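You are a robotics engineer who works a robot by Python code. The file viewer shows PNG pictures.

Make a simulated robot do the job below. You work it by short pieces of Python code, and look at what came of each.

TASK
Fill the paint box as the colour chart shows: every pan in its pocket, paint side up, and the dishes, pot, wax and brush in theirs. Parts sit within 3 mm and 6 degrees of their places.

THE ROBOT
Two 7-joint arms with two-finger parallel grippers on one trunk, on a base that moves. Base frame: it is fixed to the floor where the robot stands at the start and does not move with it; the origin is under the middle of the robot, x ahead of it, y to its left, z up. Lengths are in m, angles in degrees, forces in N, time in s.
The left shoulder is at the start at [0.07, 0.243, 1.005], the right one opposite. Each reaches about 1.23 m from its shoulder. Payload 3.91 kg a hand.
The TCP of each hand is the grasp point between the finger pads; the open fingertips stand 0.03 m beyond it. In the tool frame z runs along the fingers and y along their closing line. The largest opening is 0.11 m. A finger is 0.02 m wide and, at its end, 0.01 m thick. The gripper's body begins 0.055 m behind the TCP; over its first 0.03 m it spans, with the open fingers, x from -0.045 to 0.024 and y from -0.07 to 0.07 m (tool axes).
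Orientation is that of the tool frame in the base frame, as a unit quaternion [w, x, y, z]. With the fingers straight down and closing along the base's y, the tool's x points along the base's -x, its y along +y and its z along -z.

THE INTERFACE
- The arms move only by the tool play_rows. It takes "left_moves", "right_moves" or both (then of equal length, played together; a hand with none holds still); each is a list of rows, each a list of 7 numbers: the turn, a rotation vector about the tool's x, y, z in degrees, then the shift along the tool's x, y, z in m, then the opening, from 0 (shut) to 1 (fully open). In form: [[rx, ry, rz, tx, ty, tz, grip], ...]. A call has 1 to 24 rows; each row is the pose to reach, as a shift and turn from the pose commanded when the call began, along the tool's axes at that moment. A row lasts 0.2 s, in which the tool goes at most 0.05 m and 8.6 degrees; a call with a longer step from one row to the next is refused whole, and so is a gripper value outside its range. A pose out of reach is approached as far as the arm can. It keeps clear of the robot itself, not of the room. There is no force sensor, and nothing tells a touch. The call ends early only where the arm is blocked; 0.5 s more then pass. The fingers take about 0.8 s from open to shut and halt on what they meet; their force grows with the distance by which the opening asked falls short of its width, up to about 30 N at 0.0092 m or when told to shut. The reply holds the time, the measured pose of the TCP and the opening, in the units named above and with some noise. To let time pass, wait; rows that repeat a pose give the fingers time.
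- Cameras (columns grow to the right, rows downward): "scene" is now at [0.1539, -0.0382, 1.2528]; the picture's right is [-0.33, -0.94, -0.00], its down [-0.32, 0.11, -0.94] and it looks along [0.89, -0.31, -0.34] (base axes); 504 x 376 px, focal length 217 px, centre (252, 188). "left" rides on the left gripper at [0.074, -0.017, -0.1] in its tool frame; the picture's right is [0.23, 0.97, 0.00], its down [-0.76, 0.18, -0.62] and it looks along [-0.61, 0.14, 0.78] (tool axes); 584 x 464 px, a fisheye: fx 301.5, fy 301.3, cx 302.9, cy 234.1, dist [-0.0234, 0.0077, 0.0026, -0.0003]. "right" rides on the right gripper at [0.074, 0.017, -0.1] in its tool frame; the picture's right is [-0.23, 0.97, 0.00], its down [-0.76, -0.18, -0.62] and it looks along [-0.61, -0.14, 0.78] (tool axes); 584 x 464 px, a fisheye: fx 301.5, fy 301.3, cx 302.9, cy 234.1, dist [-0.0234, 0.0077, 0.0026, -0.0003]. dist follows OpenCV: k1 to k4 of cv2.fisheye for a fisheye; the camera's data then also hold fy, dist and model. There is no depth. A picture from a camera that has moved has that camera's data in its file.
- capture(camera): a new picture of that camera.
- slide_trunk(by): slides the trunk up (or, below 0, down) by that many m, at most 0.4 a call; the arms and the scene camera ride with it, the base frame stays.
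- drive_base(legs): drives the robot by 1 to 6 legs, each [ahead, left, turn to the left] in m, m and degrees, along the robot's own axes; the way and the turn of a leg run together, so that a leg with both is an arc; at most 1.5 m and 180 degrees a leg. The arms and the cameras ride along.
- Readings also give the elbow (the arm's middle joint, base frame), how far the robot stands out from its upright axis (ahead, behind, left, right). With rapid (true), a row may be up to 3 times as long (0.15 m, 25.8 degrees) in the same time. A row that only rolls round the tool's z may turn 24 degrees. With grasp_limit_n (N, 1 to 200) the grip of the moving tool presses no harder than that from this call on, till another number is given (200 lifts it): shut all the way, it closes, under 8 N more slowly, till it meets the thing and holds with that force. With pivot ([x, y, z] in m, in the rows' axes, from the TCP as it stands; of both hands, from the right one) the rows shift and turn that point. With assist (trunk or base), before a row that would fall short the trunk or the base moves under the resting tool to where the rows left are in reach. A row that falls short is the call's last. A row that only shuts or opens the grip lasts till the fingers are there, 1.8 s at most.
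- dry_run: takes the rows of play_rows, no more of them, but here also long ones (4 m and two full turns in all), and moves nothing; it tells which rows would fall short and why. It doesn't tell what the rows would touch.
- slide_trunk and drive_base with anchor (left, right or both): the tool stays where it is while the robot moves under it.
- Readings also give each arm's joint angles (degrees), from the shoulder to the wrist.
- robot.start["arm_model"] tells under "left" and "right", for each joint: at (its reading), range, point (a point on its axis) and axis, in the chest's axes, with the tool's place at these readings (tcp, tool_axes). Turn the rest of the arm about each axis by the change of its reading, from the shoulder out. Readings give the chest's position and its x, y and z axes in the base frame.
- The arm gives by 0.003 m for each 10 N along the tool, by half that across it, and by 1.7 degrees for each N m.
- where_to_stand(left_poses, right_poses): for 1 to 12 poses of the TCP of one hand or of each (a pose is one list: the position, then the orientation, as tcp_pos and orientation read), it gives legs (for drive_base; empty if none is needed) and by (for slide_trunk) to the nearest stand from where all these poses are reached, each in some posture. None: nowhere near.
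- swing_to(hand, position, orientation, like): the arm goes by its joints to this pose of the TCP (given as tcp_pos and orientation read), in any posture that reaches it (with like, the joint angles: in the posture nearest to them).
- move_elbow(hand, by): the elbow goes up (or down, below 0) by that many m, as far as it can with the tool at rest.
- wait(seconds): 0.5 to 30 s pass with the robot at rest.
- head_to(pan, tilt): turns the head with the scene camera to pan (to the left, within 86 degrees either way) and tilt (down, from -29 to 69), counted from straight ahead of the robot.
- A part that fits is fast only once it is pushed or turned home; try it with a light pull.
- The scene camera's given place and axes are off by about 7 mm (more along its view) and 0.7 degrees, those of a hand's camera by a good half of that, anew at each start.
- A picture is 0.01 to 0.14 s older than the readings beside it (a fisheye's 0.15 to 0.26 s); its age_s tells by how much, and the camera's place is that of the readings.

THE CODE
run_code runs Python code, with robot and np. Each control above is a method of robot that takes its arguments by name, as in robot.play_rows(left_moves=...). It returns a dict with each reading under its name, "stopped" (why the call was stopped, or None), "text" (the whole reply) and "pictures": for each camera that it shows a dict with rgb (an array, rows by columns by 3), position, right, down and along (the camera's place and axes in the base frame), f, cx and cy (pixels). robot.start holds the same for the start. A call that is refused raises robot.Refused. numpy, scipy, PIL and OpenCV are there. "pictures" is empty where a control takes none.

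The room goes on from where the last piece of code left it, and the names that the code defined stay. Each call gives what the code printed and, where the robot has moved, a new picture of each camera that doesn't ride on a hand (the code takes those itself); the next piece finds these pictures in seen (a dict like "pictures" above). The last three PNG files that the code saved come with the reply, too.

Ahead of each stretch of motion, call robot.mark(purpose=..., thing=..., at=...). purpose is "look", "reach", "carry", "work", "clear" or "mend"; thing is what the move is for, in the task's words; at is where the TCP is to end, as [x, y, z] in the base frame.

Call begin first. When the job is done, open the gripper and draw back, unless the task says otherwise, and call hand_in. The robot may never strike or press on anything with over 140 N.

Request:
begin()

```text
The code runs in /workdir/runs/start0.
clock: 0.0
left_tcp_pos: [0.7613, -0.1021, 1.0878]
left_orientation: [0.0, -0.001, 1.0, 0.001]
left_grip_width: 0.1101
left_joint angles: [95.0, 12.7, -65.8, 86.0, 93.2, -115.3, 75.0]
left_elbow: [0.6018, 0.3283, 1.0683]
right_tcp_pos: [0.4168, -0.6074, 1.1271]
right_orientation: [-0.001, 0.0, 1.0, 0.001]
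right_grip_width: 0.11
right_joint angles: [36.0, 125.9, -19.7, 119.8, 125.1, -92.8, 13.4]
right_elbow: [-0.0814, -0.6896, 1.2721]
trunk travel left (down, up): [-0.45, 0.49]
robot x, y, heading: [-0.0006, -0.0001, 0.2]
stands out: [0.817, 0.27, 0.414, 0.785]
chest position: [0.007, -0.0051, 1.0055]
chest axes: [[1.0, 0.0, -0.0069], [0.0, 1.0, 0.0041], [0.0069, -0.0041, 1.0]]
head pan, tilt: [-19.1, 19.5]
at 0 s; pictures: scene
```

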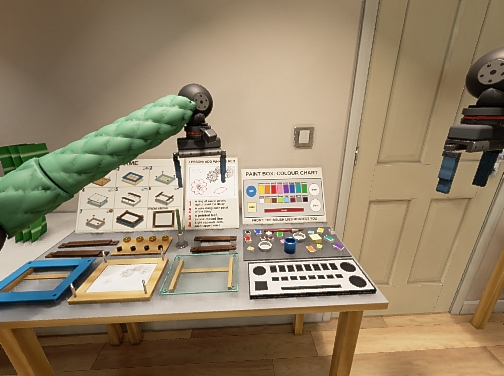

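```python
import pprint
from PIL import Image
s=robot.start
for k,v in s.items():
    if k=='pictures':
        for c,p in v.items():
            print(c,{kk:vv for kk,vv in p.items() if kk!='rgb'})
    else: pprint.pprint((k,v),width=180)
p=s['pictures']['scene']
im=Image.fromarray(p['rgb']).crop((220,150,400,320)).resize((1260,1190),Image.BICUBIC); im.save('a.png')
r=robot.capture(camera='left'); 
print(r.keys())
Image.fromarray(r['pictures']['left']['rgb']).save('l.png')
r=robot.capture(camera='right'); 
Image.fromarray(r['pictures']['right']['rgb']).save('r.png')
print({k:v for k,v in r['pictures']['right'].items() if k!='rgb'})
```

```text
('stopped', None)
('text',
 'clock: 0.0\n'
 'left_tcp_pos: [0.7613, -0.1021, 1.0878]\n'
 'left_orientation: [0.0, -0.001, 1.0, 0.001]\n'
 'left_grip_width: 0.1101\n'
 'left_joint angles: [95.0, 12.7, -65.8, 86.0, 93.2, -115.3, 75.0]\n'
 'left_elbow: [0.6018, 0.3283, 1.0683]\n'
 'right_tcp_pos: [0.4168, -0.6074, 1.1271]\n'
 'right_orientation: [-0.001, 0.0, 1.0, 0.001]\n'
 'right_grip_width: 0.11\n'
 'right_joint angles: [36.0, 125.9, -19.7, 119.8, 125.1, -92.8, 13.4]\n'
 'right_elbow: [-0.0814, -0.6896, 1.2721]\n'
 'trunk travel left (down, up): [-0.45, 0.49]\n'
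 'robot x, y, heading: [-0.0006, -0.0001, 0.2]\n'
 'stands out: [0.817, 0.27, 0.414, 0.785]\n'
 'chest position: [0.007, -0.0051, 1.0055]\n'
 'chest axes: [[1.0, 0.0, -0.0069], [0.0, 1.0, 0.0041], [0.0069, -0.0041, 1.0]]\n'
 'head pan, tilt: [-19.1, 19.5]')
('clock', 0.0)
('left_tcp_pos', [0.7613, -0.1021, 1.0878])
('left_orientation', [0.0, -0.001, 1.0, 0.001])
('left_grip_width', 0.1101)
('left_joint angles', [95.0, 12.7, -65.8, 86.0, 93.2, -115.3, 75.0])
('left_elbow', [0.6018, 0.3283, 1.0683])
('right_tcp_pos', [0.4168, -0.6074, 1.1271])
('right_orientation', [-0.001, 0.0, 1.0, 0.001])
('right_grip_width', 0.11)
('right_joint angles', [36.0, 125.9, -19.7, 119.8, 125.1, -92.8, 13.4])
('right_elbow', [-0.0814, -0.6896, 1.2721])
('trunk travel left (down, up)', [-0.45, 0.49])
('robot x, y, heading', [-0.0006, -0.0001, 0.2])
('stands out', [0.817, 0.27, 0.414, 0.785])
('chest position', [0.007, -0.0051, 1.0055])
('chest axes', [[1.0, 0.0, -0.0069], [0.0, 1.0, 0.0041], [0.0069, -0.0041, 1.0]])
('head pan, tilt', [-19.1, 19.5])
scene {'position': array([ 0.1539, -0.0382,  1.2528]), 'right': array([-0.3274, -0.9449, -0.0017]), 'down': array([-0.3214,  0.113 , -0.9402]), 'along': array([ 0.8886, -0.3073, -0.3406]), 'f': 217.1, 'cx': 252.0, 'cy': 188.0, 'age_s': 0.028}
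right {'position': array([ 0.3436, -0.5896,  1.2273]), 'right': array([ 2.282e-01,  9.736e-01, -1.000e-04]), 'down': array([ 0.7631, -0.1788,  0.6211]), 'along': array([ 0.6046, -0.1419, -0.7838]), 'f': 301.5, 'cx': 302.9, 'cy': 234.1, 'fy': 301.3, 'dist': array([-0.0234,  0.0077,  0.0026, -0.0003]), 'model': 'fisheye', 'age_s': 0.22}
left {'position': array([ 0.6885, -0.1197,  1.1876]), 'right': array([-0.2268,  0.9739,  0.0014]), 'down': array([0.762 , 0.1766, 0.623 ]), 'along': array([ 0.6065,  0.1424, -0.7822]), 'f': 301.5, 'cx': 302.9, 'cy': 234.1, 'fy': 301.3, 'dist': array([-0.0234,  0.0077,  0.0026, -0.0003]), 'model': 'fisheye', 'age_s': 0.223}
('arm_model',
 {'left': {'at': [95.03, 12.67, -65.78, 85.96, 93.2, -115.29, 75.01],
           'axis': [[0.0, -1.0, 0.0041],
                    [-0.0945, 0.0041, 0.9955],
                    [-0.9713, -0.2196, -0.0913],
                    [0.1757, -0.4039, -0.8978],
                    [-0.2283, 0.8704, -0.4363],
                    [-0.9659, -0.2586, -0.0106],
                    [-0.0129, 0.007, 0.9999]],
           'point': [[0.0631, 0.16, 0.0005],
                     [0.0631, 0.2467, 0.0001],
                     [0.2207, 0.2823, 0.015],
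                     [0.5943, 0.3325, 0.0655],
                     [0.6664, 0.2039, 0.1375],
                     [0.7438, -0.0916, 0.2856],
                     [0.7446, -0.092, 0.2306]],
           'range': [[-66.0, 170.0], [-23.0, 147.0], [-147.0, 147.0], [2.0, 144.0], [-164.0, 164.0], [-115.0, 115.0], [-172.0, 172.0]],
           'slides': [False, False, False, False, False, False, False],
           'tcp': [0.7463, -0.0929, 0.0956],
           'tool_axes': [[-0.9999, 0.0, -0.0129], [0.0001, 1.0, -0.007], [0.0129, -0.007, -0.9999]]},
  'right': {'at': [36.04, 125.95, -19.67, 119.84, 125.11, -92.77, 13.4],
            'axis': [[0.0, -1.0, 0.0041],
                     [-0.8045, -0.0024, -0.5939],
                     [-0.3487, -0.8076, 0.4756],
                     [-0.1819, 0.5561, 0.811],
                     [0.971, 0.2316, 0.0589],
                     [0.2314, -0.9728, 0.0098],
                     [0.0126, -0.0071, -0.9999]],
            'point': [[0.0631, -0.1517, 0.0018],
                      [0.0631, -0.2383, 0.0022],
                      [0.0065, -0.3694, 0.0793],
                      [-0.0913, -0.6824, 0.272],
                      [0.0695, -0.675, 0.303],
                      [0.3992, -0.5964, 0.3231],
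                      [0.3999, -0.5968, 0.2681]],
            'range': [[-66.0, 170.0], [-23.0, 147.0], [-147.0, 147.0], [2.0, 144.0], [-164.0, 164.0], [-115.0, 115.0], [-172.0, 172.0]],
            'slides': [False, False, False, False, False, False, False],
            'tcp': [0.4016, -0.5977, 0.1331],
            'tool_axes': [[-0.9999, 0.0002, -0.0126], [0.0003, 1.0, -0.0071], [0.0126, -0.0071, -0.9999]]}})
dict_keys(['stopped', 'text', 'taken', 'pictures'])
{'position': array([ 0.3436, -0.5896,  1.2273]), 'right': array([ 2.282e-01,  9.736e-01, -1.000e-04]), 'down': array([ 0.7631, -0.1788,  0.6211]), 'along': array([ 0.6046, -0.1419, -0.7838]), 'f': 301.5, 'cx': 302.9, 'cy': 234.1, 'fy': 301.3, 'dist': array([-0.0234,  0.0077,  0.0026, -0.0003]), 'model': 'fisheye', 'age_s': 0.22}
at 0 s; pictures: a.png, l.png, r.png
```

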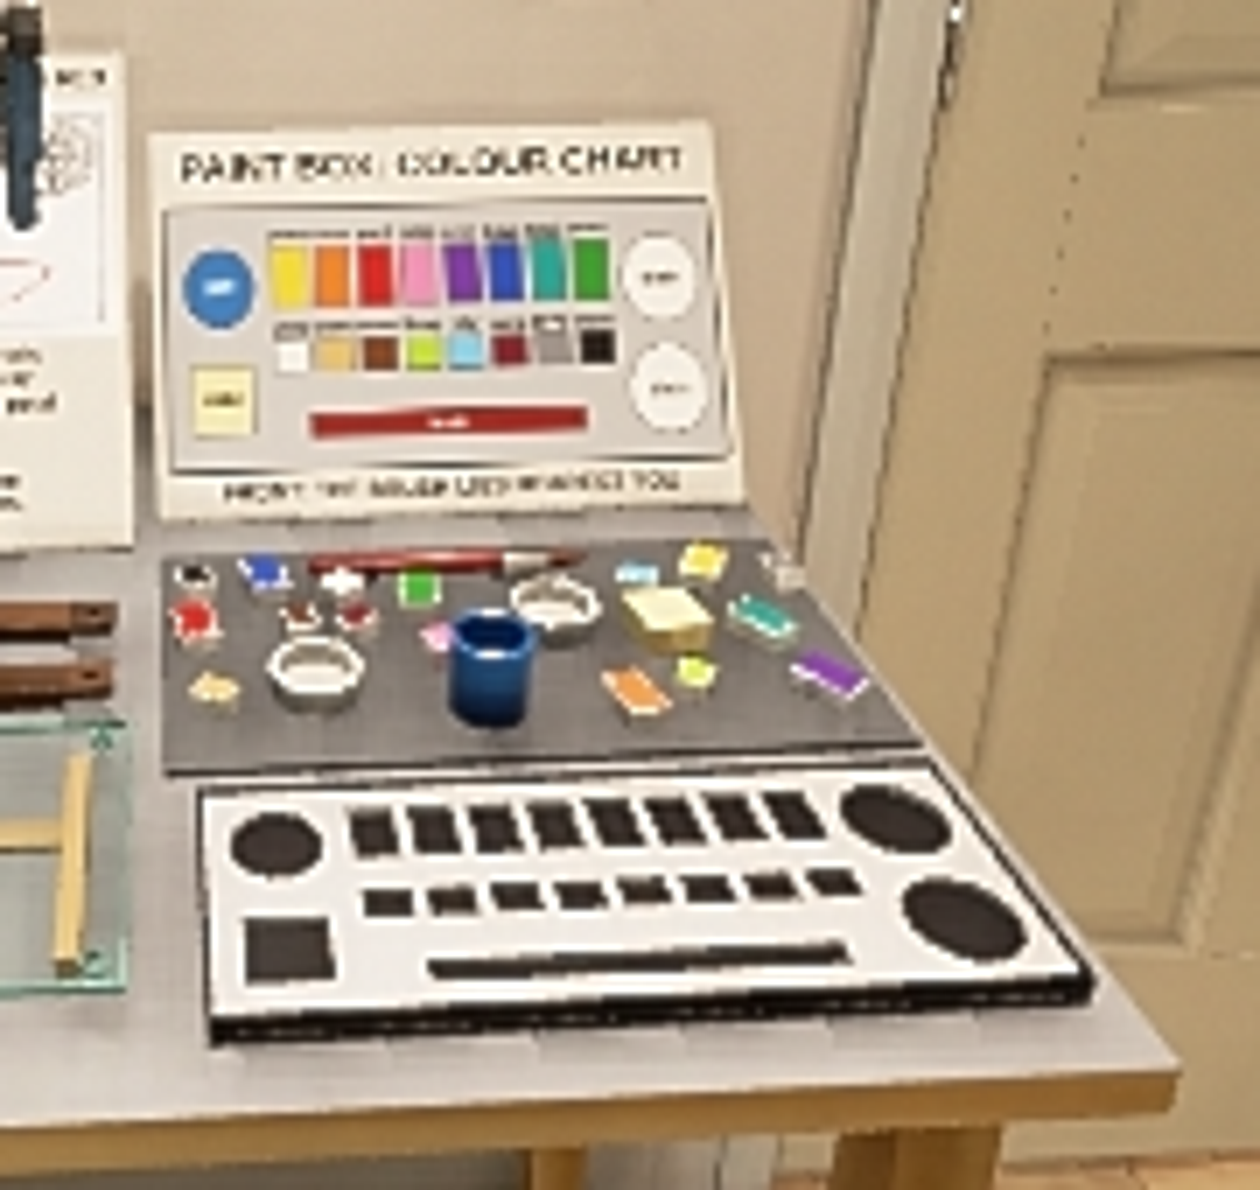

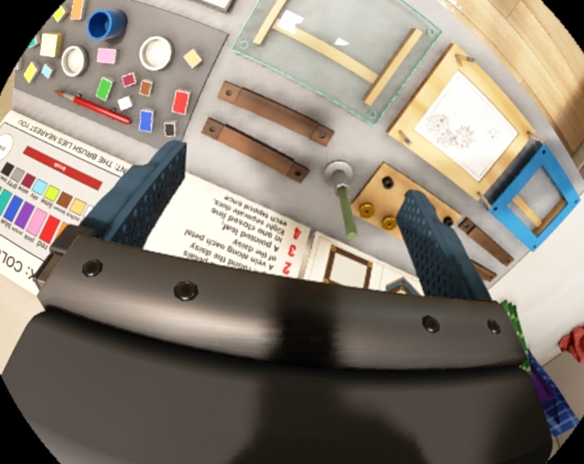

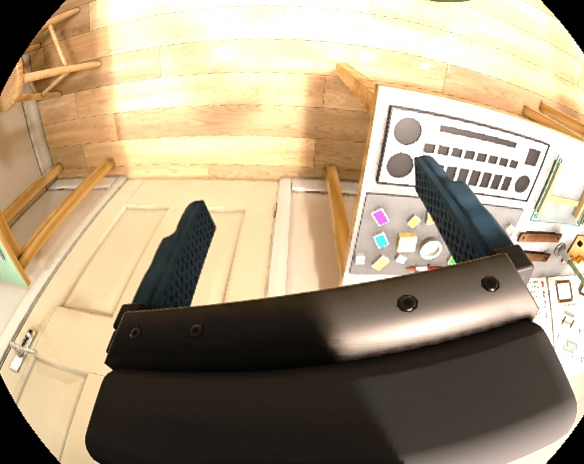

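```python
import cv2, time
from scipy.spatial.transform import Rotation as Rot
from scipy.optimize import least_squares
np.set_printoptions(precision=4,suppress=True,linewidth=160)
def camR(p): return np.stack([p['right'],p['down'],p['along']],1)
def orth(R):
    u,s,vt=np.linalg.svd(R); return u@vt
def ray_c(p,uv):
    uv=np.atleast_2d(np.array(uv,float))
    if p.get('model')=='fisheye':
        x=(uv[:,0]-p['cx'])/p['f']; y=(uv[:,1]-p['cy'])/p['fy']
        td=np.hypot(x,y); t=td.copy(); k=p['dist']
        for i in range(15):
            f=t*(1+k[0]*t**2+k[1]*t**4+k[2]*t**6+k[3]*t**8)-td
            df=1+3*k[0]*t**2+5*k[1]*t**4+7*k[2]*t**6+9*k[3]*t**8
            t-=f/df
        s=np.sin(t)/np.maximum(td,1e-9)
        return np.stack([x*s,y*s,np.cos(t)],1)
    d=np.stack([(uv[:,0]-p['cx'])/p['f'],(uv[:,1]-p['cy'])/p['f'],np.ones(len(uv))],1)
    return d/np.linalg.norm(d,axis=1,keepdims=True)
def ray(p,uv): return ray_c(p,uv)@orth(camR(p)).T
def proj_c(p,c):
    if p.get('model')=='fisheye':
        r=np.hypot(c[:,0],c[:,1]); t=np.arctan2(r,c[:,2]); k=p['dist']
        td=t*(1+k[0]*t**2+k[1]*t**4+k[2]*t**6+k[3]*t**8); s=td/np.maximum(r,1e-9)
        return np.stack([c[:,0]*s*p['f']+p['cx'],c[:,1]*s*p['fy']+p['cy']],1)
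    return np.stack([c[:,0]/c[:,2]*p['f']+p['cx'],c[:,1]/c[:,2]*p['f']+p['cy']],1)
def proj(p,X):
    X=np.atleast_2d(np.array(X,float))
    return proj_c(p,(X-p['position'])@orth(camR(p)))
def hit(p,uv,z):
    d=ray(p,uv); t=(z-p['position'][2])/d[:,2]
    return p['position']+d*t[:,None]
def tri(obs):
    A=np.zeros((3,3)); b=np.zeros(3)
    for p,uv in obs:
        d=ray(p,uv)[0]; M=np.eye(3)-np.outer(d,d); A+=M; b+=M@p['position']
    X=np.linalg.solve(A,b)
    return X,[np.round(proj(p,X)[0]-uv,1) for p,uv in obs]
def crop(p,box,sc,name,grid=None):
    im=Image.fromarray(p['rgb'] if isinstance(p,dict) else p).crop(box)
    im=im.resize((int(im.width*sc),int(im.height*sc)),Image.BICUBIC)
    im.save(name); return im
def cap(c):
    return robot.capture(camera=c)['pictures'][c]
def ortho(p,z,xr,yr,res):
    # image up = +x, left = +y
    xs=np.arange(xr[1],xr[0],-res); ys=np.arange(yr[1],yr[0],-res)
    X,Y=np.meshgrid(xs,ys,indexing='ij')
    uv=proj(p,np.stack([X.ravel(),Y.ravel(),np.full(X.size,z)],1)).astype(np.float32)
    return cv2.remap(p['rgb'],uv[:,0].reshape(X.shape),uv[:,1].reshape(X.shape),cv2.INTER_CUBIC)
S0=robot.start['pictures']['scene']; L0=cap('left'); R0=cap('right')
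crop(L0,(0,0,260,260),4,'l.png'); crop(R0,(330,70,584,300),4,'r.png')
```

```text
at 0 s; pictures: l.png, r.png
```

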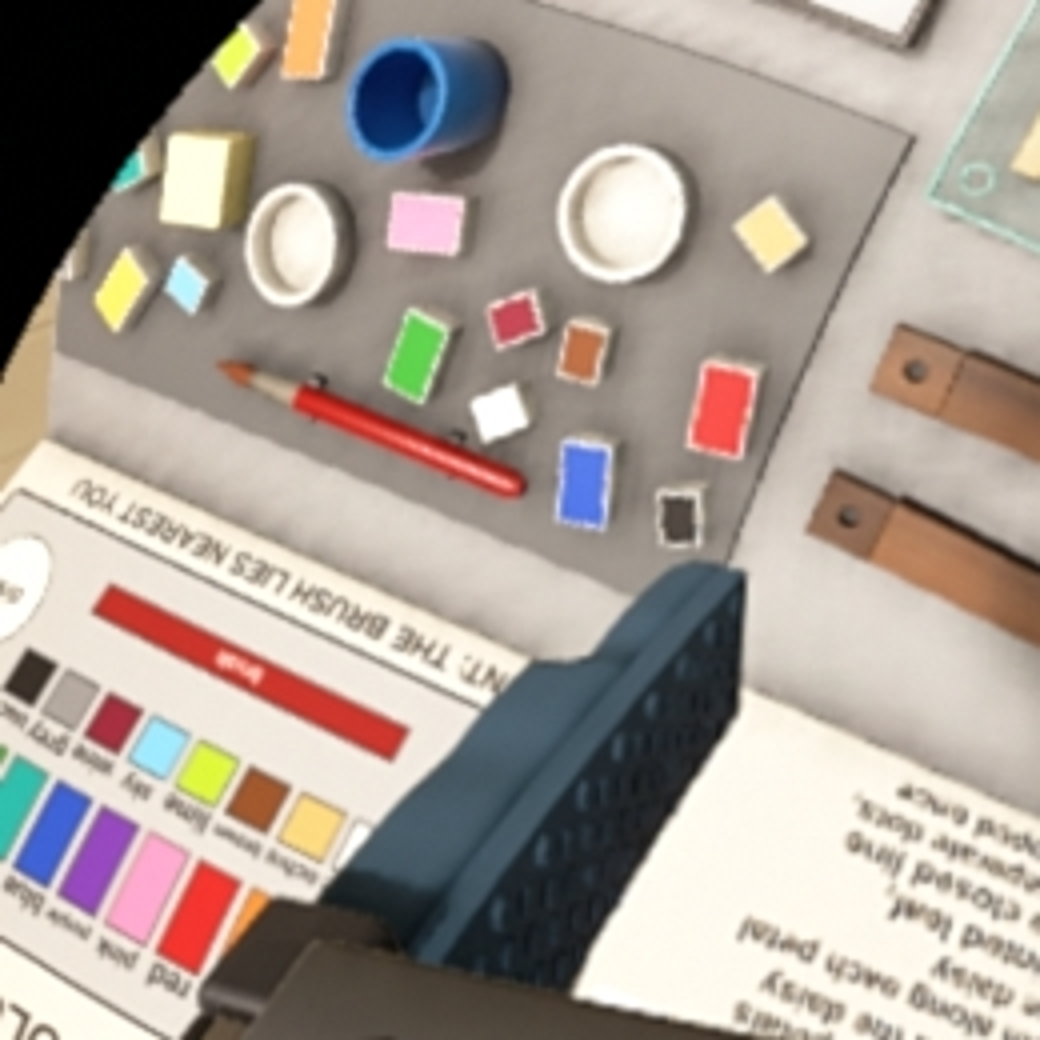

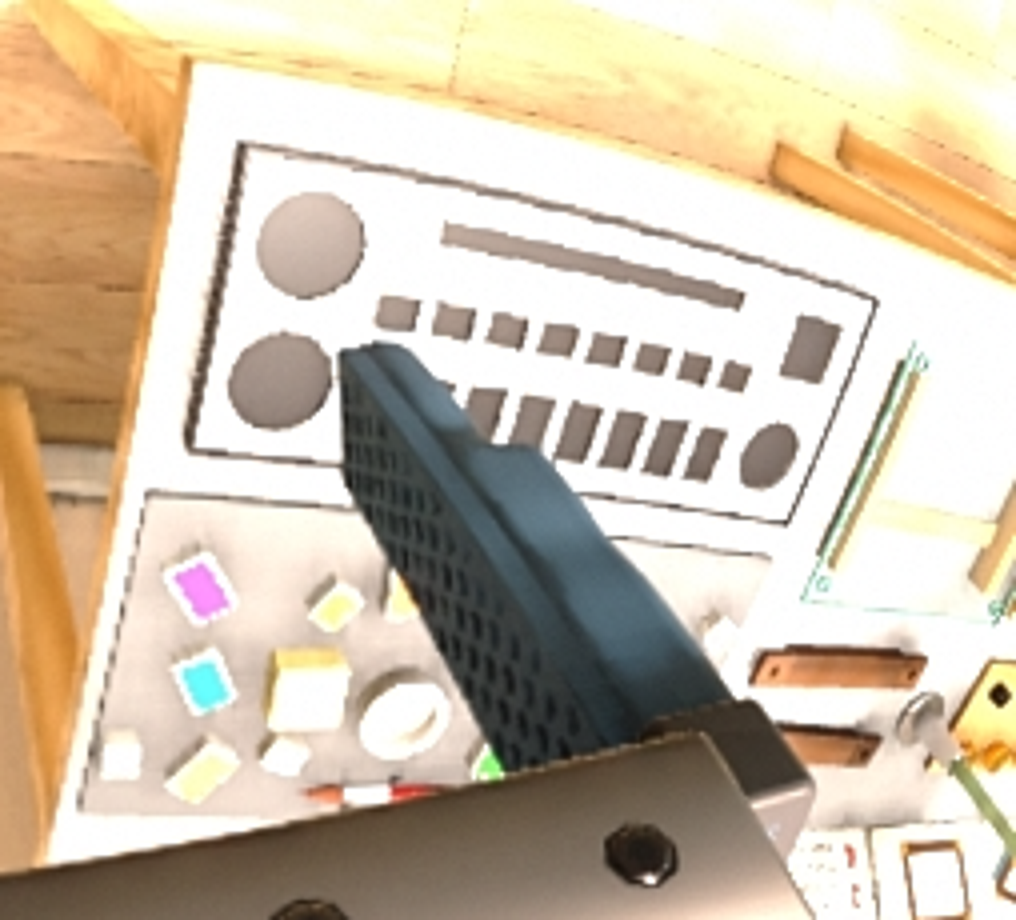

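```python
sS=lambda x,y:(S0,np.array([220+x/7-.5,150+y/7-.5]))
sL=lambda x,y:(L0,np.array([x/4-.5,y/4-.5]))
sR=lambda x,y:(R0,np.array([330+x/4-.5,70+y/4-.5]))
for n,o in dict(matFL=[sS(166,774),sL(915,136),sR(772,556)],matFR=[sS(922,746),sR(148,492)],matBR=[sS(765,538),sR(78,812),sL(56,352)],
 green=[sS(419,584),sL(417,356)],red=[sS(193,618),sL(722,410)],yellow=[sS(702,559),sL(122,290),sR(202,770)],wax=[sS(666,602),sL(195,180),sR(305,700)],
 dish2=[sS(555,599),sL(293,245),sR(405,718)],pot=[sS(491,632),sL(397,100)],
 bFL=[sS(212,1018),sR(877,298)],bFR=[sS(1090,972),sR(240,144)],bBL=[sS(198,790),sR(790,523)],bBR=[sS(932,760),sR(190,448)],
 tFR=[sS(1180,1062),sR(190,60)]).items():
    print(n,*tri(o))
```

```text
matFL [ 0.7076 -0.2052  0.7997] [array([ 1.7, -0.8]), array([2.6, 2.9]), array([ 0.7, -1.6])]
matFR [ 0.6129 -0.5435  0.7961] [array([-0.2, -0.2]), array([-0.2, -0.4])]
matBR [ 0.7862 -0.5953  0.8061] [array([ 1.7, -0.6]), array([ 1.3, -0.1]), array([2.5, 0.7])]
green [ 0.7853 -0.3684  0.8227] [array([ 1.1, -0.9]), array([ 3.5, -0.3])]
red [ 0.799  -0.2485  0.8182] [array([ 1.7, -0.7]), array([4.9, 0.5])]
yellow [ 0.76   -0.5319  0.8181] [array([ 1.8, -0.4]), array([2.3, 1.4]), array([ 1.5, -0.2])]
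wax [ 0.72   -0.4808  0.8245] [array([ 2. , -0.3]), array([1.7, 2.5]), array([ 2. , -0.8])]
dish2 [ 0.747  -0.4302  0.8216] [array([ 1.6, -0.5]), array([2.2, 1.7]), array([ 1.2, -0.6])]
pot [ 0.694  -0.3602  0.8515] [array([ 1.2, -1. ]), array([ 4.1, -0.2])]
bFL [ 0.5625 -0.1724  0.8069] [array([-0.2, -0.5]), array([-0.3, -0.6])]
bFR [ 0.4688 -0.4909  0.8086] [array([0.7, 0.6]), array([0.7, 1.2])]
bBL [ 0.684  -0.2066  0.8073] [array([-0.2, -0.5]), array([-0.3, -0.7])]
bBR [ 0.5886 -0.5253  0.8096] [array([0.1, 0.1]), array([0.1, 0.2])]
tFR [ 0.4372 -0.502   0.7938] [array([0.5, 0.4]), array([0.4, 0.7])]
at 0 s; pictures: none, as the robot has not moved
```

```python
TH=np.radians(-16.0)
eU=np.array([np.cos(TH),np.sin(TH),0]); eV=np.array([-np.sin(TH),np.cos(TH),0]); eZ=np.array([0,0,1.])
O=np.array([0.576,-0.349,0])
def T2B(u,v,z): return O+np.multiply.outer(u,eU)+np.multiply.outer(v,eV)+np.multiply.outer(z,eZ)
def B2T(X):
    X=np.array(X)-O; return np.stack([X@eU,X@eV,X@eZ],-1)
from PIL import ImageDraw
def orthoT(p,z,ur,vr,res,grid=0.02,name=None):
    us=np.arange(ur[1],ur[0],-res); vs=np.arange(vr[1],vr[0],-res)
    U,V=np.meshgrid(us,vs,indexing='ij')
    uv=proj(p,T2B(U.ravel(),V.ravel(),np.full(U.size,z))).astype(np.float32)
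    a=cv2.remap(p['rgb'],uv[:,0].reshape(U.shape),uv[:,1].reshape(U.shape),cv2.INTER_CUBIC)
    im=Image.fromarray(a)
    if grid:
        d=ImageDraw.Draw(im)
        for u in np.arange(np.ceil(ur[0]/grid)*grid,ur[1],grid):
            y=(ur[1]-u)/res; d.line([(0,y),(8,y)],fill=(255,0,0)); d.text((10,y-5),'%d'%round(u*1000),fill=(255,0,0))
            for v in np.arange(np.ceil(vr[0]/grid)*grid,vr[1],grid):
                x=(vr[1]-v)/res; d.ellipse([x-1,y-1,x+1,y+1],fill=(0,255,255))
        for v in np.arange(np.ceil(vr[0]/grid)*grid,vr[1],grid):
            x=(vr[1]-v)/res; d.line([(x,0),(x,8)],fill=(255,0,0)); d.text((x-8,10),'%d'%round(v*1000),fill=(255,0,0))
    if name: im.save(name)
    return im
orthoT(S0,0.808,(-0.11,0.33),(-0.22,0.22),0.0004,name='a.png')
orthoT(L0,0.808,(-0.11,0.33),(-0.22,0.22),0.0004,name='b.png')
orthoT(R0,0.808,(-0.11,0.33),(-0.22,0.22),0.0004,name='c.png')
```

```text
at 0 s; pictures: a.png, b.png, c.png
```

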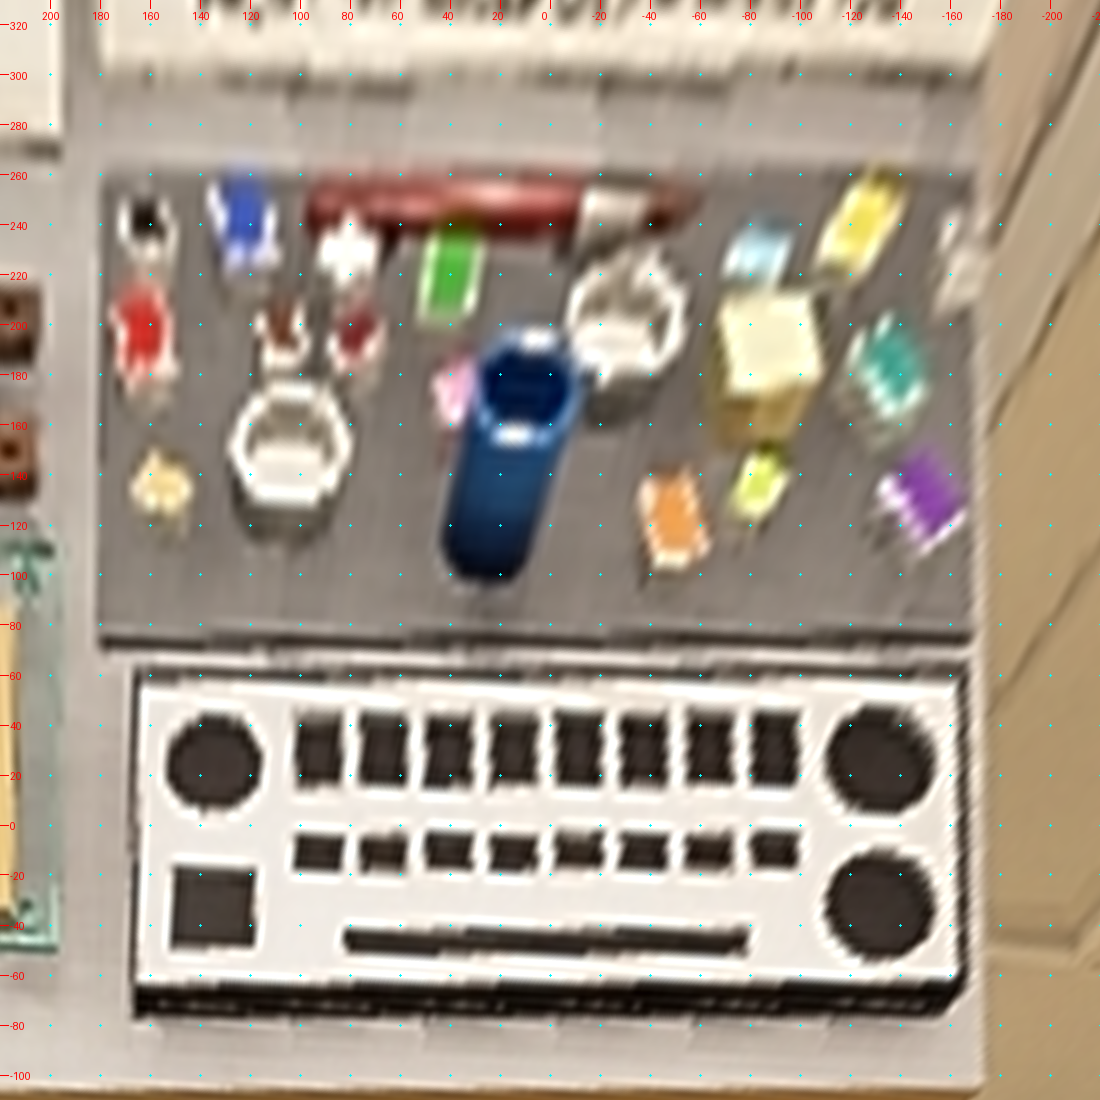

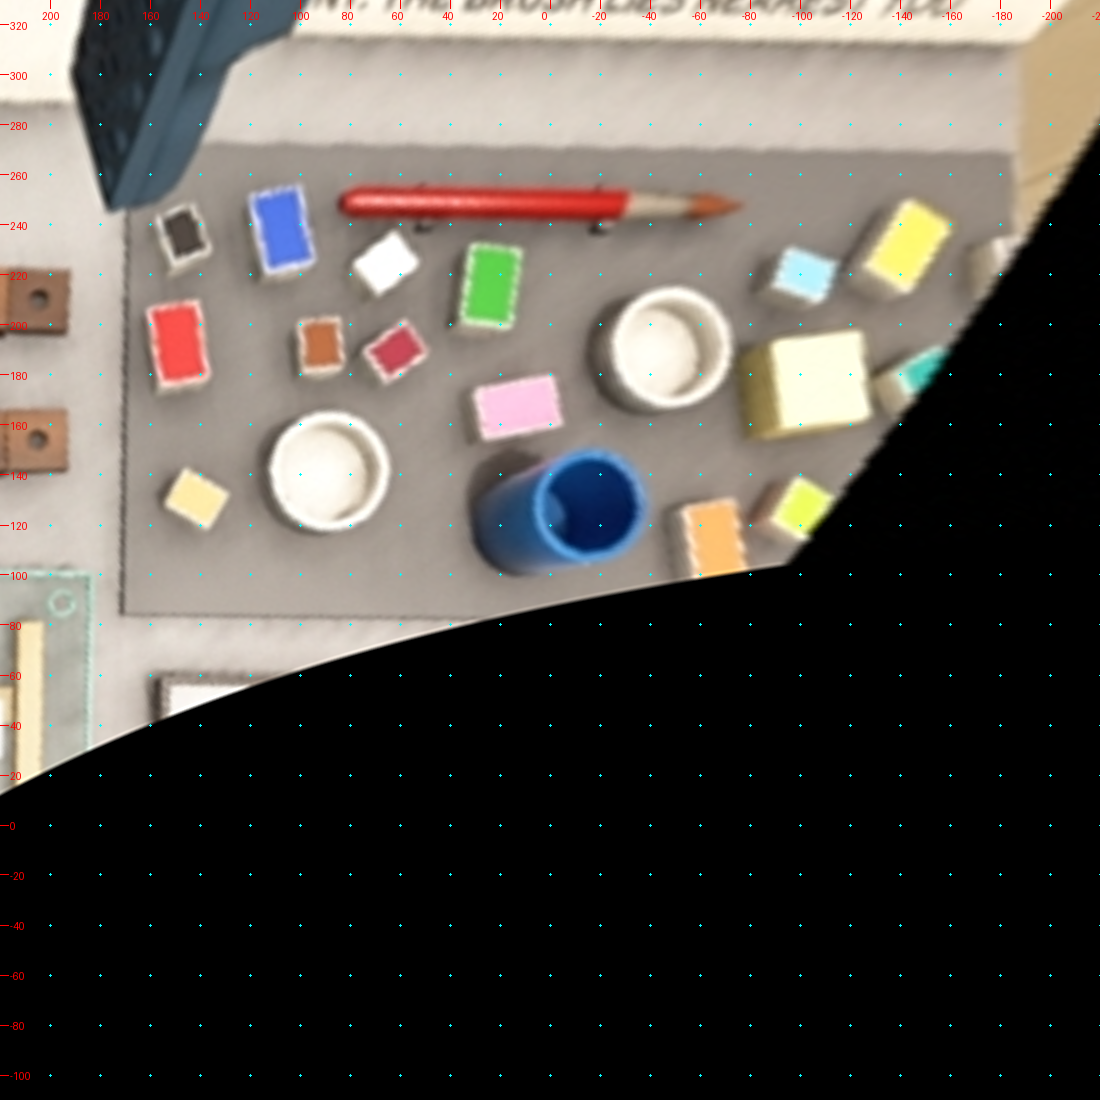

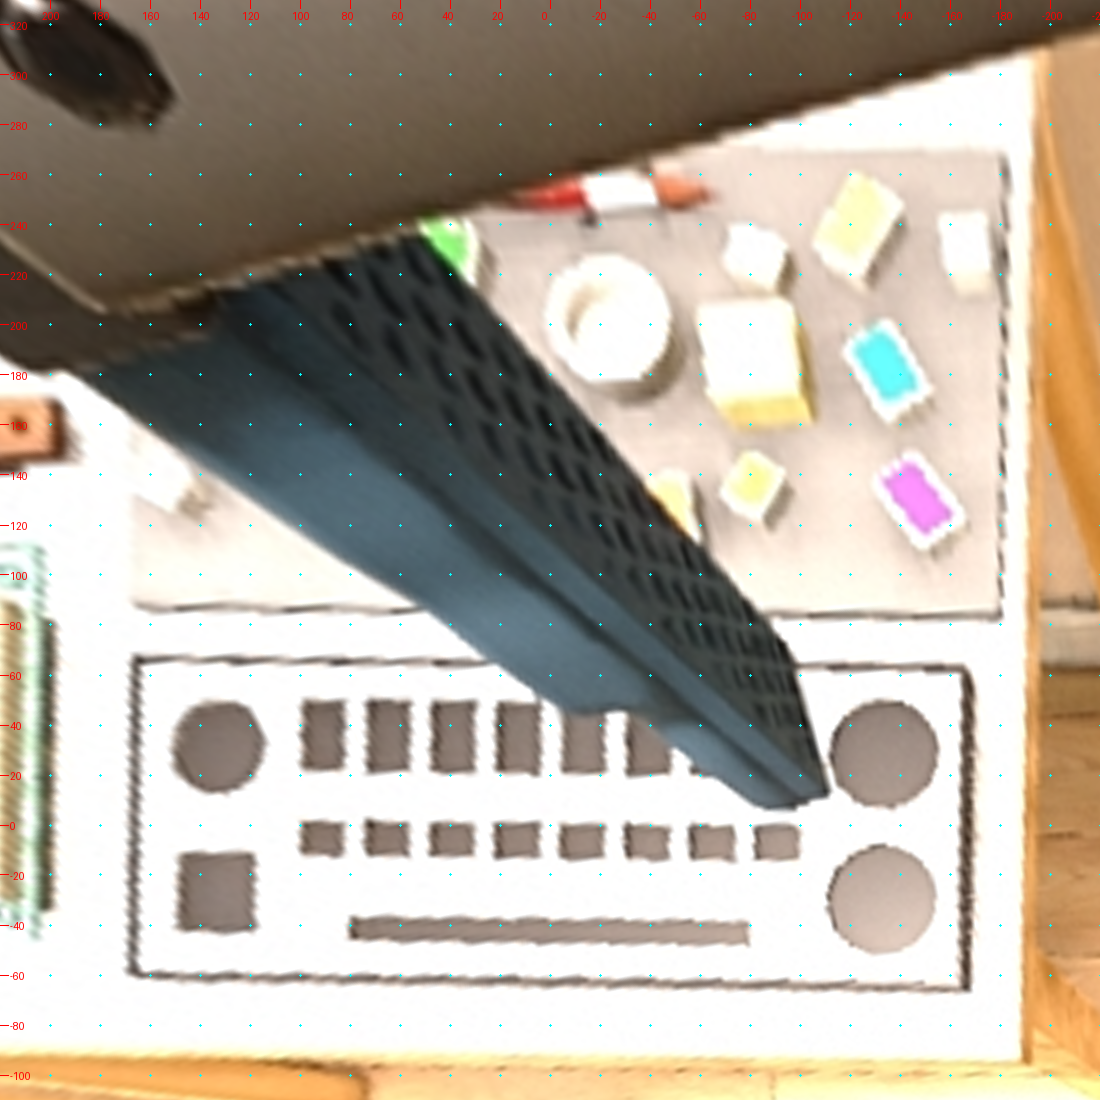

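```python
rs=[robot.capture(camera='right') for i in range(6)]
print(rs[0]['text'], rs[0]['taken'])
for r in rs: p=r['pictures']['right']; print(p['position'],p['along'],p['age_s'])
A=np.stack([r['pictures']['right']['rgb'] for r in rs]).astype(float); print(A.std(0).mean())
ss=[cap('scene') for i in range(12)]
Sm=np.mean([p['rgb'] for p in ss],0).astype(np.uint8)
crop(Sm,(235,160,335,230),12,'a.png')
crop(Sm,(150,70,260,200),8,'b.png')
crop(Sm,(420,40,504,210),7,'c.png')
print([x for x in dir(robot) if not x.startswith('_')])
```

```text
taken 
[ 0.3436 -0.5896  1.2273] [ 0.6046 -0.1419 -0.7838] 0.22
[ 0.3436 -0.5896  1.2273] [ 0.6046 -0.1419 -0.7838] 0.22
[ 0.3436 -0.5896  1.2273] [ 0.6046 -0.1419 -0.7838] 0.22
[ 0.3436 -0.5896  1.2273] [ 0.6046 -0.1419 -0.7838] 0.22
[ 0.3436 -0.5896  1.2273] [ 0.6046 -0.1419 -0.7838] 0.22
[ 0.3436 -0.5896  1.2273] [ 0.6046 -0.1419 -0.7838] 0.22
2.6589312108753433
['Refused', 'start']
at 0 s; pictures: a.png, b.png, c.png
```

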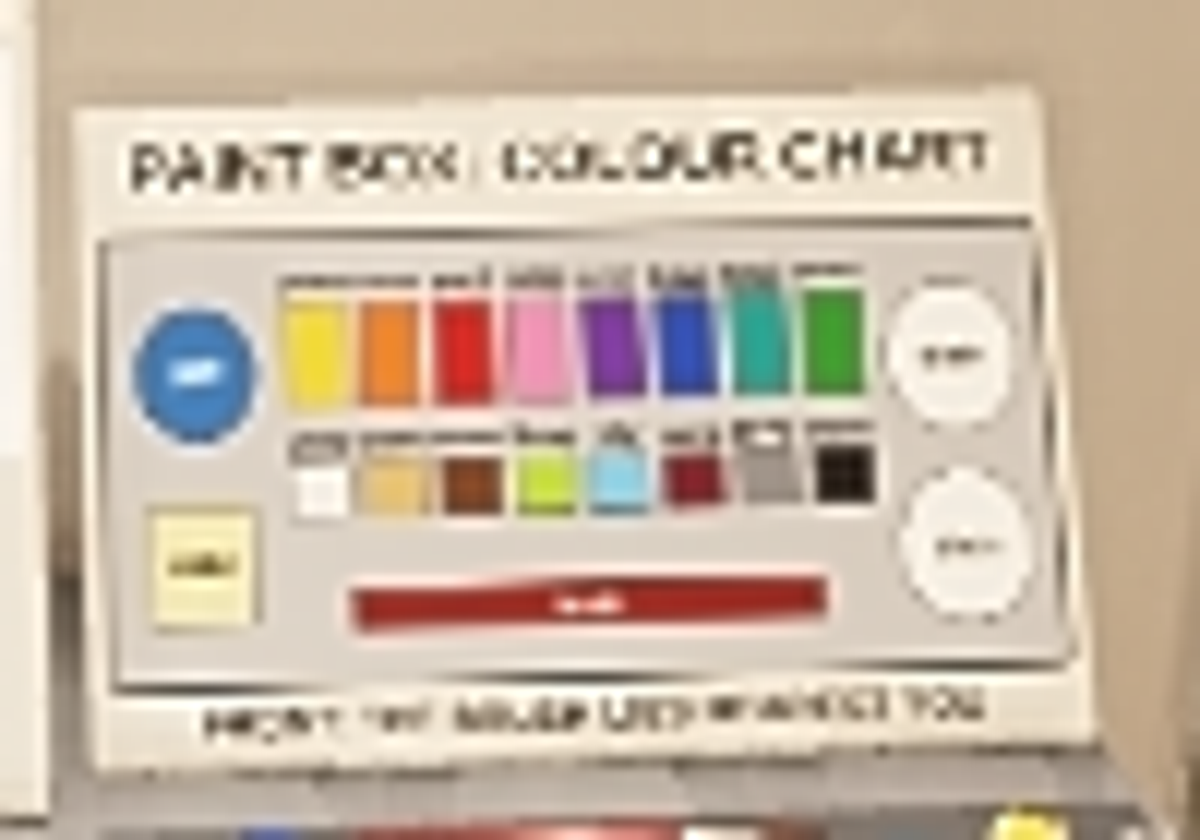

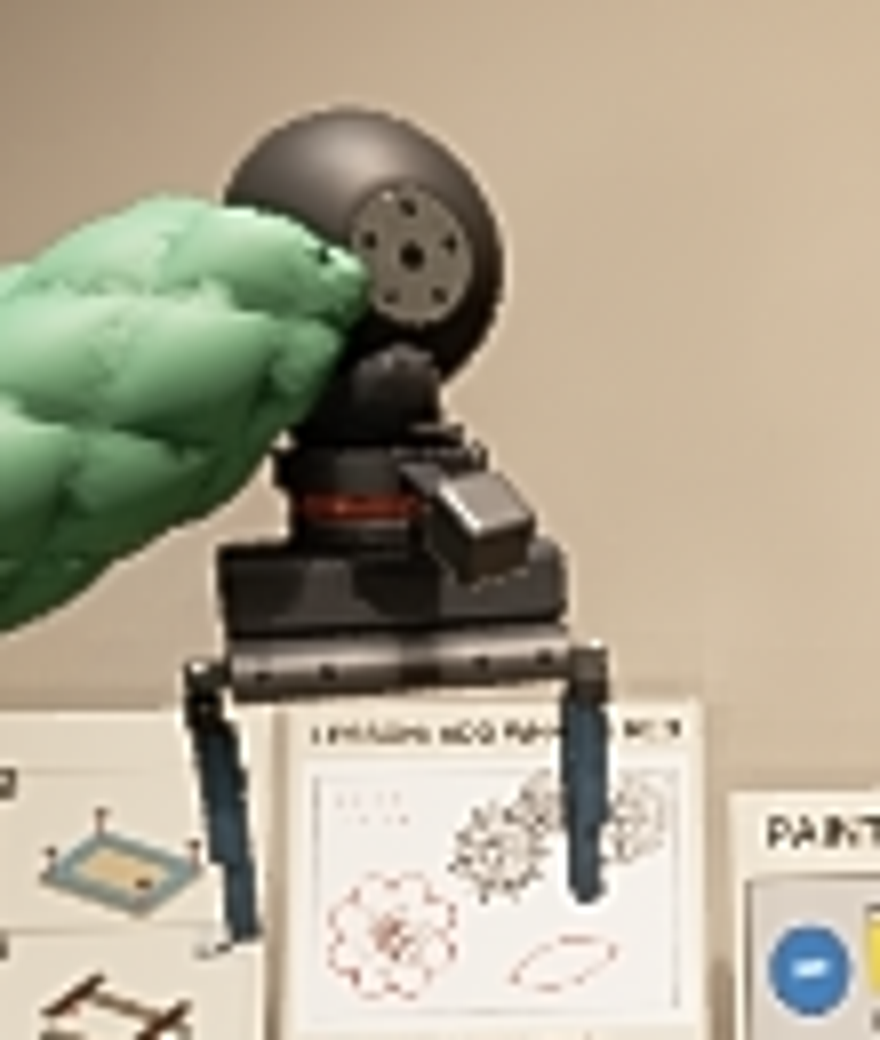

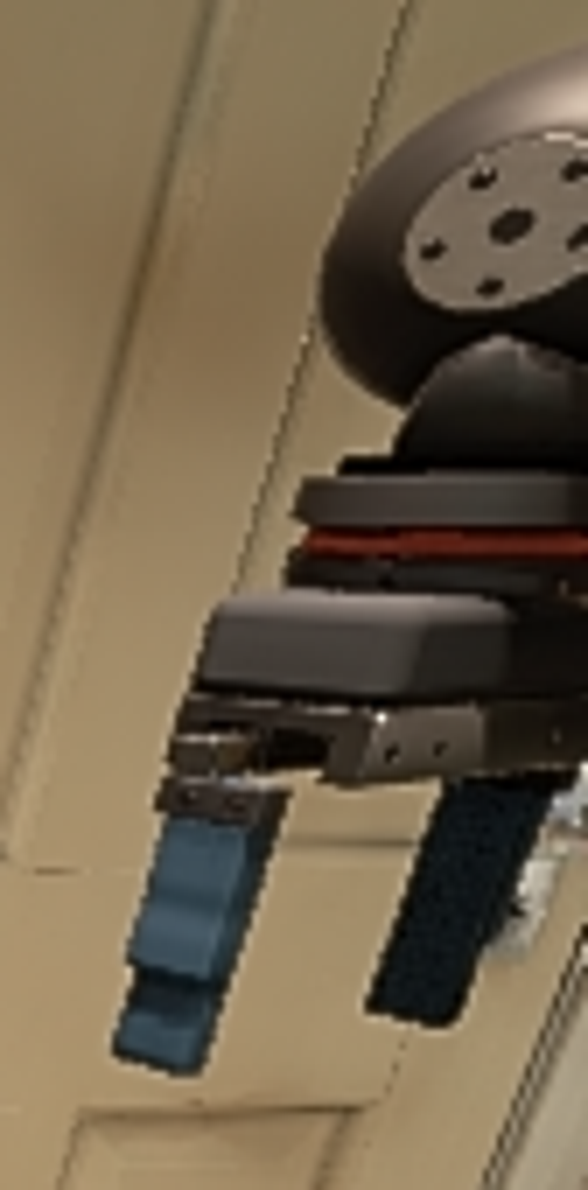

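```python
RDEF=np.diag([-1.,1,-1])
def Rphi(phi): return Rot.from_euler('z',np.degrees(TH)+phi,degrees=True).as_matrix()@RDEF
def q2R(q): return Rot.from_quat([q[1],q[2],q[3],q[0]]).as_matrix()
def R2q(R): q=Rot.from_matrix(R).as_quat(); return [q[3],q[0],q[1],q[2]]
CMD=dict(p=np.array(robot.start['right_tcp_pos']),R=RDEF.copy(),g=1.0)
def mkrow(p,R,g):
    return list(map(float,np.r_[Rot.from_matrix(CMD['R'].T@R).as_rotvec(degrees=True),CMD['R'].T@(p-CMD['p']),g]))
def dry(poses):
    return robot.dry_run(right_moves=[mkrow(T2B(u,v,z),Rphi(ph),0.5) for u,v,z,ph in poses])['text']
print(dry([(0.06,-0.08,0.99,70),(0.12,0.01,0.92,90),(0.12,0.01,0.86,90),(0.03,0.135,0.86,90)]))
print(dry([(0.06,-0.08,0.99,70),(0.24,0.16,0.83,90),(0.24,0.16,0.83,30),(0.24,-0.16,0.83,60),(-0.04,-0.135,0.83,90),(-0.04,0.135,0.83,90),(0.2,0,0.83,160)]))
# chart geometry
sS2=lambda x,y:(S0,np.array([235+x/12-.5,160+y/12-.5]))
print(B2T(hit(S0,[sS2(98,772)[1],sS2(1103,745)[1]],0.795)))
for a,b in [((355,612),(400,745)),((826,596),(105,600)),((464,352),(200,916)),((846,474),(30,676))]:
    X,e=tri([sS2(*a),sL(*b)]); print(B2T(X),e)
```

```text
every row is in reach
every row is in reach
[[ 0.3259  0.1785  0.795 ]
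 [ 0.3248 -0.1841  0.795 ]]
[0.3368 0.0811 0.8551] [array([ 1.4, -1.2]), array([ 4.7, -0.9])]
[ 0.3338 -0.0833  0.8574] [array([ 0.7, -1. ]), array([ 2.7, -1. ])]
[0.3726 0.0418 0.9392] [array([ 0.9, -1.3]), array([ 3.9, -1.9])]
[ 0.3497 -0.0915  0.8977] [array([ 0.7, -1.1]), array([ 2.8, -1.4])]
at 0 s; pictures: scene
```

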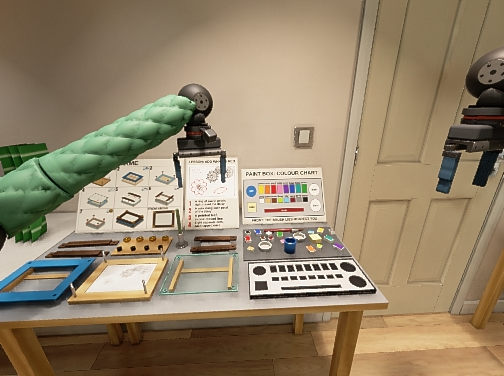

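```python
import pickle
LOG=[]; PICS={}
c0=B2T(CMD['p']); CMD['w']=np.array([c0[0],c0[1],c0[2],-np.degrees(TH),0.11])
def plan(wps,blend=0.03,acc=0.022):
    # wps: (u,v,z,phi,opening[,speed per row]); returns list of 5-vectors, one per 0.2 s row
    P=[CMD['w'].copy()]+[np.array(w[:5],float) for w in wps]
    sp=[w[5] if len(w)>5 else 0.045 for w in wps]
    L=lambda a,b:max(np.linalg.norm((a-b)[:3]),abs(a[3]-b[3])*0.045/8.2,1e-6)
    pts=[P[0]]; vs=[]
    def line(a,b,s):
        n=max(2,int(L(a,b)/0.0005))
        for t in np.linspace(0,1,n+1)[1:]: pts.append(a+(b-a)*t); vs.append(s)
    cur=P[0]
    for i in range(1,len(P)):
        if i<len(P)-1:
            bl=blend[i-1] if np.ndim(blend) else blend
            l1,l2=L(P[i-1],P[i]),L(P[i],P[i+1])
            a=P[i]+(P[i-1]-P[i])*min(bl/l1,0.5); b=P[i]+(P[i+1]-P[i])*min(bl/l2,0.5)
            line(cur,a,sp[i-1])
            for t in np.linspace(0,1,61)[1:]:
                pts.append((1-t)**2*a+2*t*(1-t)*P[i]+t*t*b); vs.append(sp[i-1]*(1-t)+sp[i]*t)
            cur=b
        else: line(cur,P[i],sp[i-1])
    pts=np.array(pts); ds=np.array([L(pts[i],pts[i+1]) for i in range(len(pts)-1)])
    v=np.array([vs[0]]+vs); v[0]=min(v[0],0.008); v[-1]=min(v[-1],0.004)
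    for i in range(1,len(v)): v[i]=min(v[i],np.sqrt(v[i-1]**2+2*acc*ds[i-1]))
    for i in range(len(v)-2,-1,-1): v[i]=min(v[i],np.sqrt(v[i+1]**2+2*acc*ds[i]))
    t=np.r_[0,np.cumsum(ds/(0.5*(v[1:]+v[:-1])))]
    N=max(1,int(np.ceil(t[-1]))); ts=np.linspace(0,t[-1],N+1)[1:]
    return np.stack([np.interp(ts,t,pts[:,k]) for k in range(5)],1)
def meas(r):
    p=np.array(r['right_tcp_pos']); R=q2R(r['right_orientation'])
    e=Rot.from_matrix(R@Rphi(CMD['w'][3]).T).as_rotvec(degrees=True)
    return B2T(p),e
def play(W,quiet=False,**kw):
    global LAST
    W=np.array(W,float)
    for i in range(0,len(W),24):
        Wc=W[i:i+24]
        rows=[mkrow(T2B(*w[:3]),Rphi(w[3]),float(np.clip(w[4]/0.11,0,1))) for w in Wc]
        r=robot.play_rows(right_moves=rows,**kw); LAST=r
        w=Wc[-1]; CMD.update(p=T2B(*w[:3]),R=Rphi(w[3]),w=w.copy())
        LOG.append((w.copy(),{k:v for k,v in r.items() if k!='pictures'}))
        m,e=meas(r)
        if not quiet: print('t=%.1f rows %d cmd'%(r['clock'],len(Wc)),np.round(w[:3]*1000,1),round(w[3],1),'err mm',np.round((m-w[:3])*1000,1),'rot',np.round(e,2),'grip',r['right_grip_width'],'stop',r['stopped'])
        if r['stopped']:
            print(r['text']); raise RuntimeError('stopped')
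    return r
def go(wps,blend=0.03,**kw): return play(plan(wps,blend),**kw)
def mark(purpose,thing,w): robot.mark(purpose=purpose,thing=thing,at=[float(x) for x in T2B(*w[:3])])
def snap(name,n=6,c='right'):
    ps=[cap(c) for i in range(n)]
    p=dict(ps[-1]); p['rgb']=np.round(np.mean([q['rgb'] for q in ps],0)).astype(np.uint8)
    p['all']=[(q['position'],camR(q)) for q in ps]
    p['w']=CMD['w'].copy(); p['tcp']=np.array(LAST['right_tcp_pos']); p['Rt']=q2R(LAST['right_orientation']); p['gw']=LAST['right_grip_width']
    PICS[name]=p; return p
print(plan([(0.06,-0.08,0.99,65,0.075)]))
mark('reach','pot',(0.122,0.008,0.86))
r=go([(0.06,-0.08,0.99,65,0.075)])
print(r['text']); print(r['pictures'].keys())
p=snap('A1'); print([a[0] for a in p['all']])
crop(p,(0,0,584,464),2,'a.png')
```

```text
[[-0.0725 -0.2784  1.1181 19.2001  0.1077]
 [-0.0531 -0.2493  1.0993 25.9191  0.1029]
 [-0.0311 -0.2164  1.0781 33.5093  0.0975]
 [-0.0092 -0.1835  1.0569 41.0996  0.0921]
 [ 0.0128 -0.1507  1.0356 48.6898  0.0867]
 [ 0.0348 -0.1178  1.0144 56.28    0.0812]
 [ 0.0527 -0.0909  0.9971 62.4745  0.0768]
 [ 0.06   -0.08    0.99   65.      0.075 ]]
t=3.2 rows 8 cmd [ 60. -80. 990.] 65.0 err mm [-1.2 -0.3  0.8] rot [0.31 0.14 0.18] grip 0.075 stop None
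clock: 3.2
left_tcp_pos: [0.7611, -0.1018, 1.0877]
left_orientation: [-0.001, -0.001, 1.0, 0.001]
left_grip_width: 0.1101
left_joint angles: [95.1, 12.7, -65.7, 86.2, 93.3, -115.4, 75.3]
left_elbow: [0.6026, 0.328, 1.0683]
right_tcp_pos: [0.6104, -0.4424, 0.9908]
right_orientation: [0.0, -0.416, 0.909, 0.003]
right_grip_width: 0.075
right_joint angles: [-13.7, 124.0, 16.7, 118.8, 119.4, -74.7, -15.2]
right_elbow: [0.1789, -0.6833, 1.3001]
right joints allow a turn about the tool's z of: [200.0, -160.0]
trunk travel left (down, up): [-0.45, 0.49]
robot x, y, heading: [-0.0006, -0.0001, 0.2]
stands out: [0.817, 0.27, 0.415, 0.79]
chest position: [0.0089, -0.0028, 1.0037]
chest axes: [[1.0, 0.0, -0.0088], [0.0, 1.0, 0.0036], [0.0088, -0.0036, 1.0]]
head pan, tilt: [-19.1, 19.5]
dict_keys([])
[array([ 0.5507, -0.4872,  1.0917]), array([ 0.5507, -0.4872,  1.0917]), array([ 0.5507, -0.4872,  1.0917]), array([ 0.5507, -0.4872,  1.0917]), array([ 0.5507, -0.4872,  1.0917]), array([ 0.5507, -0.4872,  1.0917])]
at 3 s; pictures: scene, a.png
```

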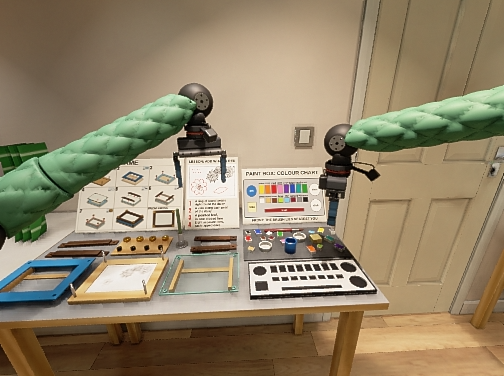

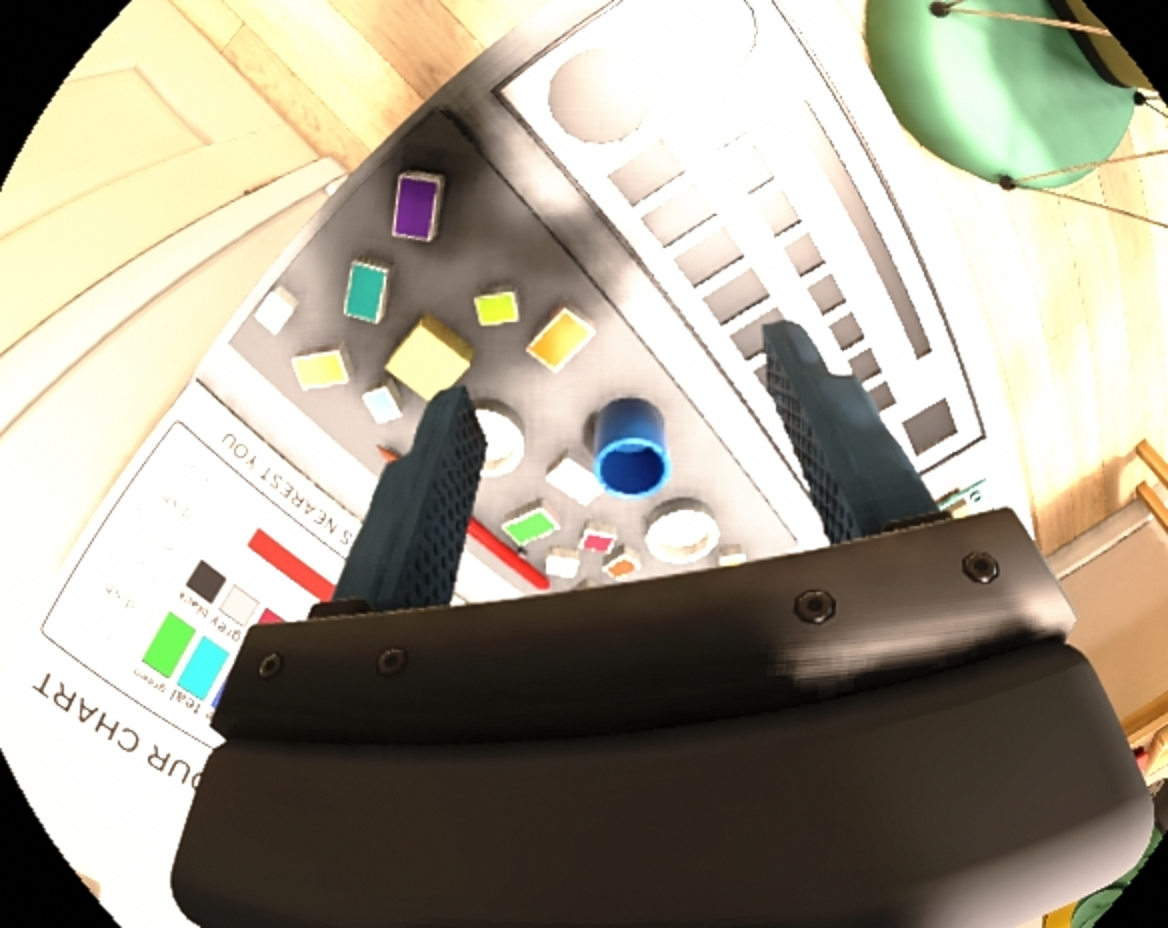

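```python
p=PICS['A1']
orthoT(p,0.808,(-0.09,0.29),(-0.2,0.2),0.00033,name='a.png')
g=((p['rgb']/255.)**3*255).astype(np.uint8)
crop(g,(230,0,510,250),4.5,'b.png')
q=cap('right'); print(np.abs(q['rgb'].astype(int)-p['rgb']).mean(), q['rgb'].mean(), R0['rgb'].mean(), L0['rgb'].mean())
crop(cap('left'),(0,0,584,464),2,'c.png')
```

```text
3.3319383758463235 157.61003926547 163.9427046429696 126.67327118760825
at 3 s; pictures: a.png, b.png, c.png
```

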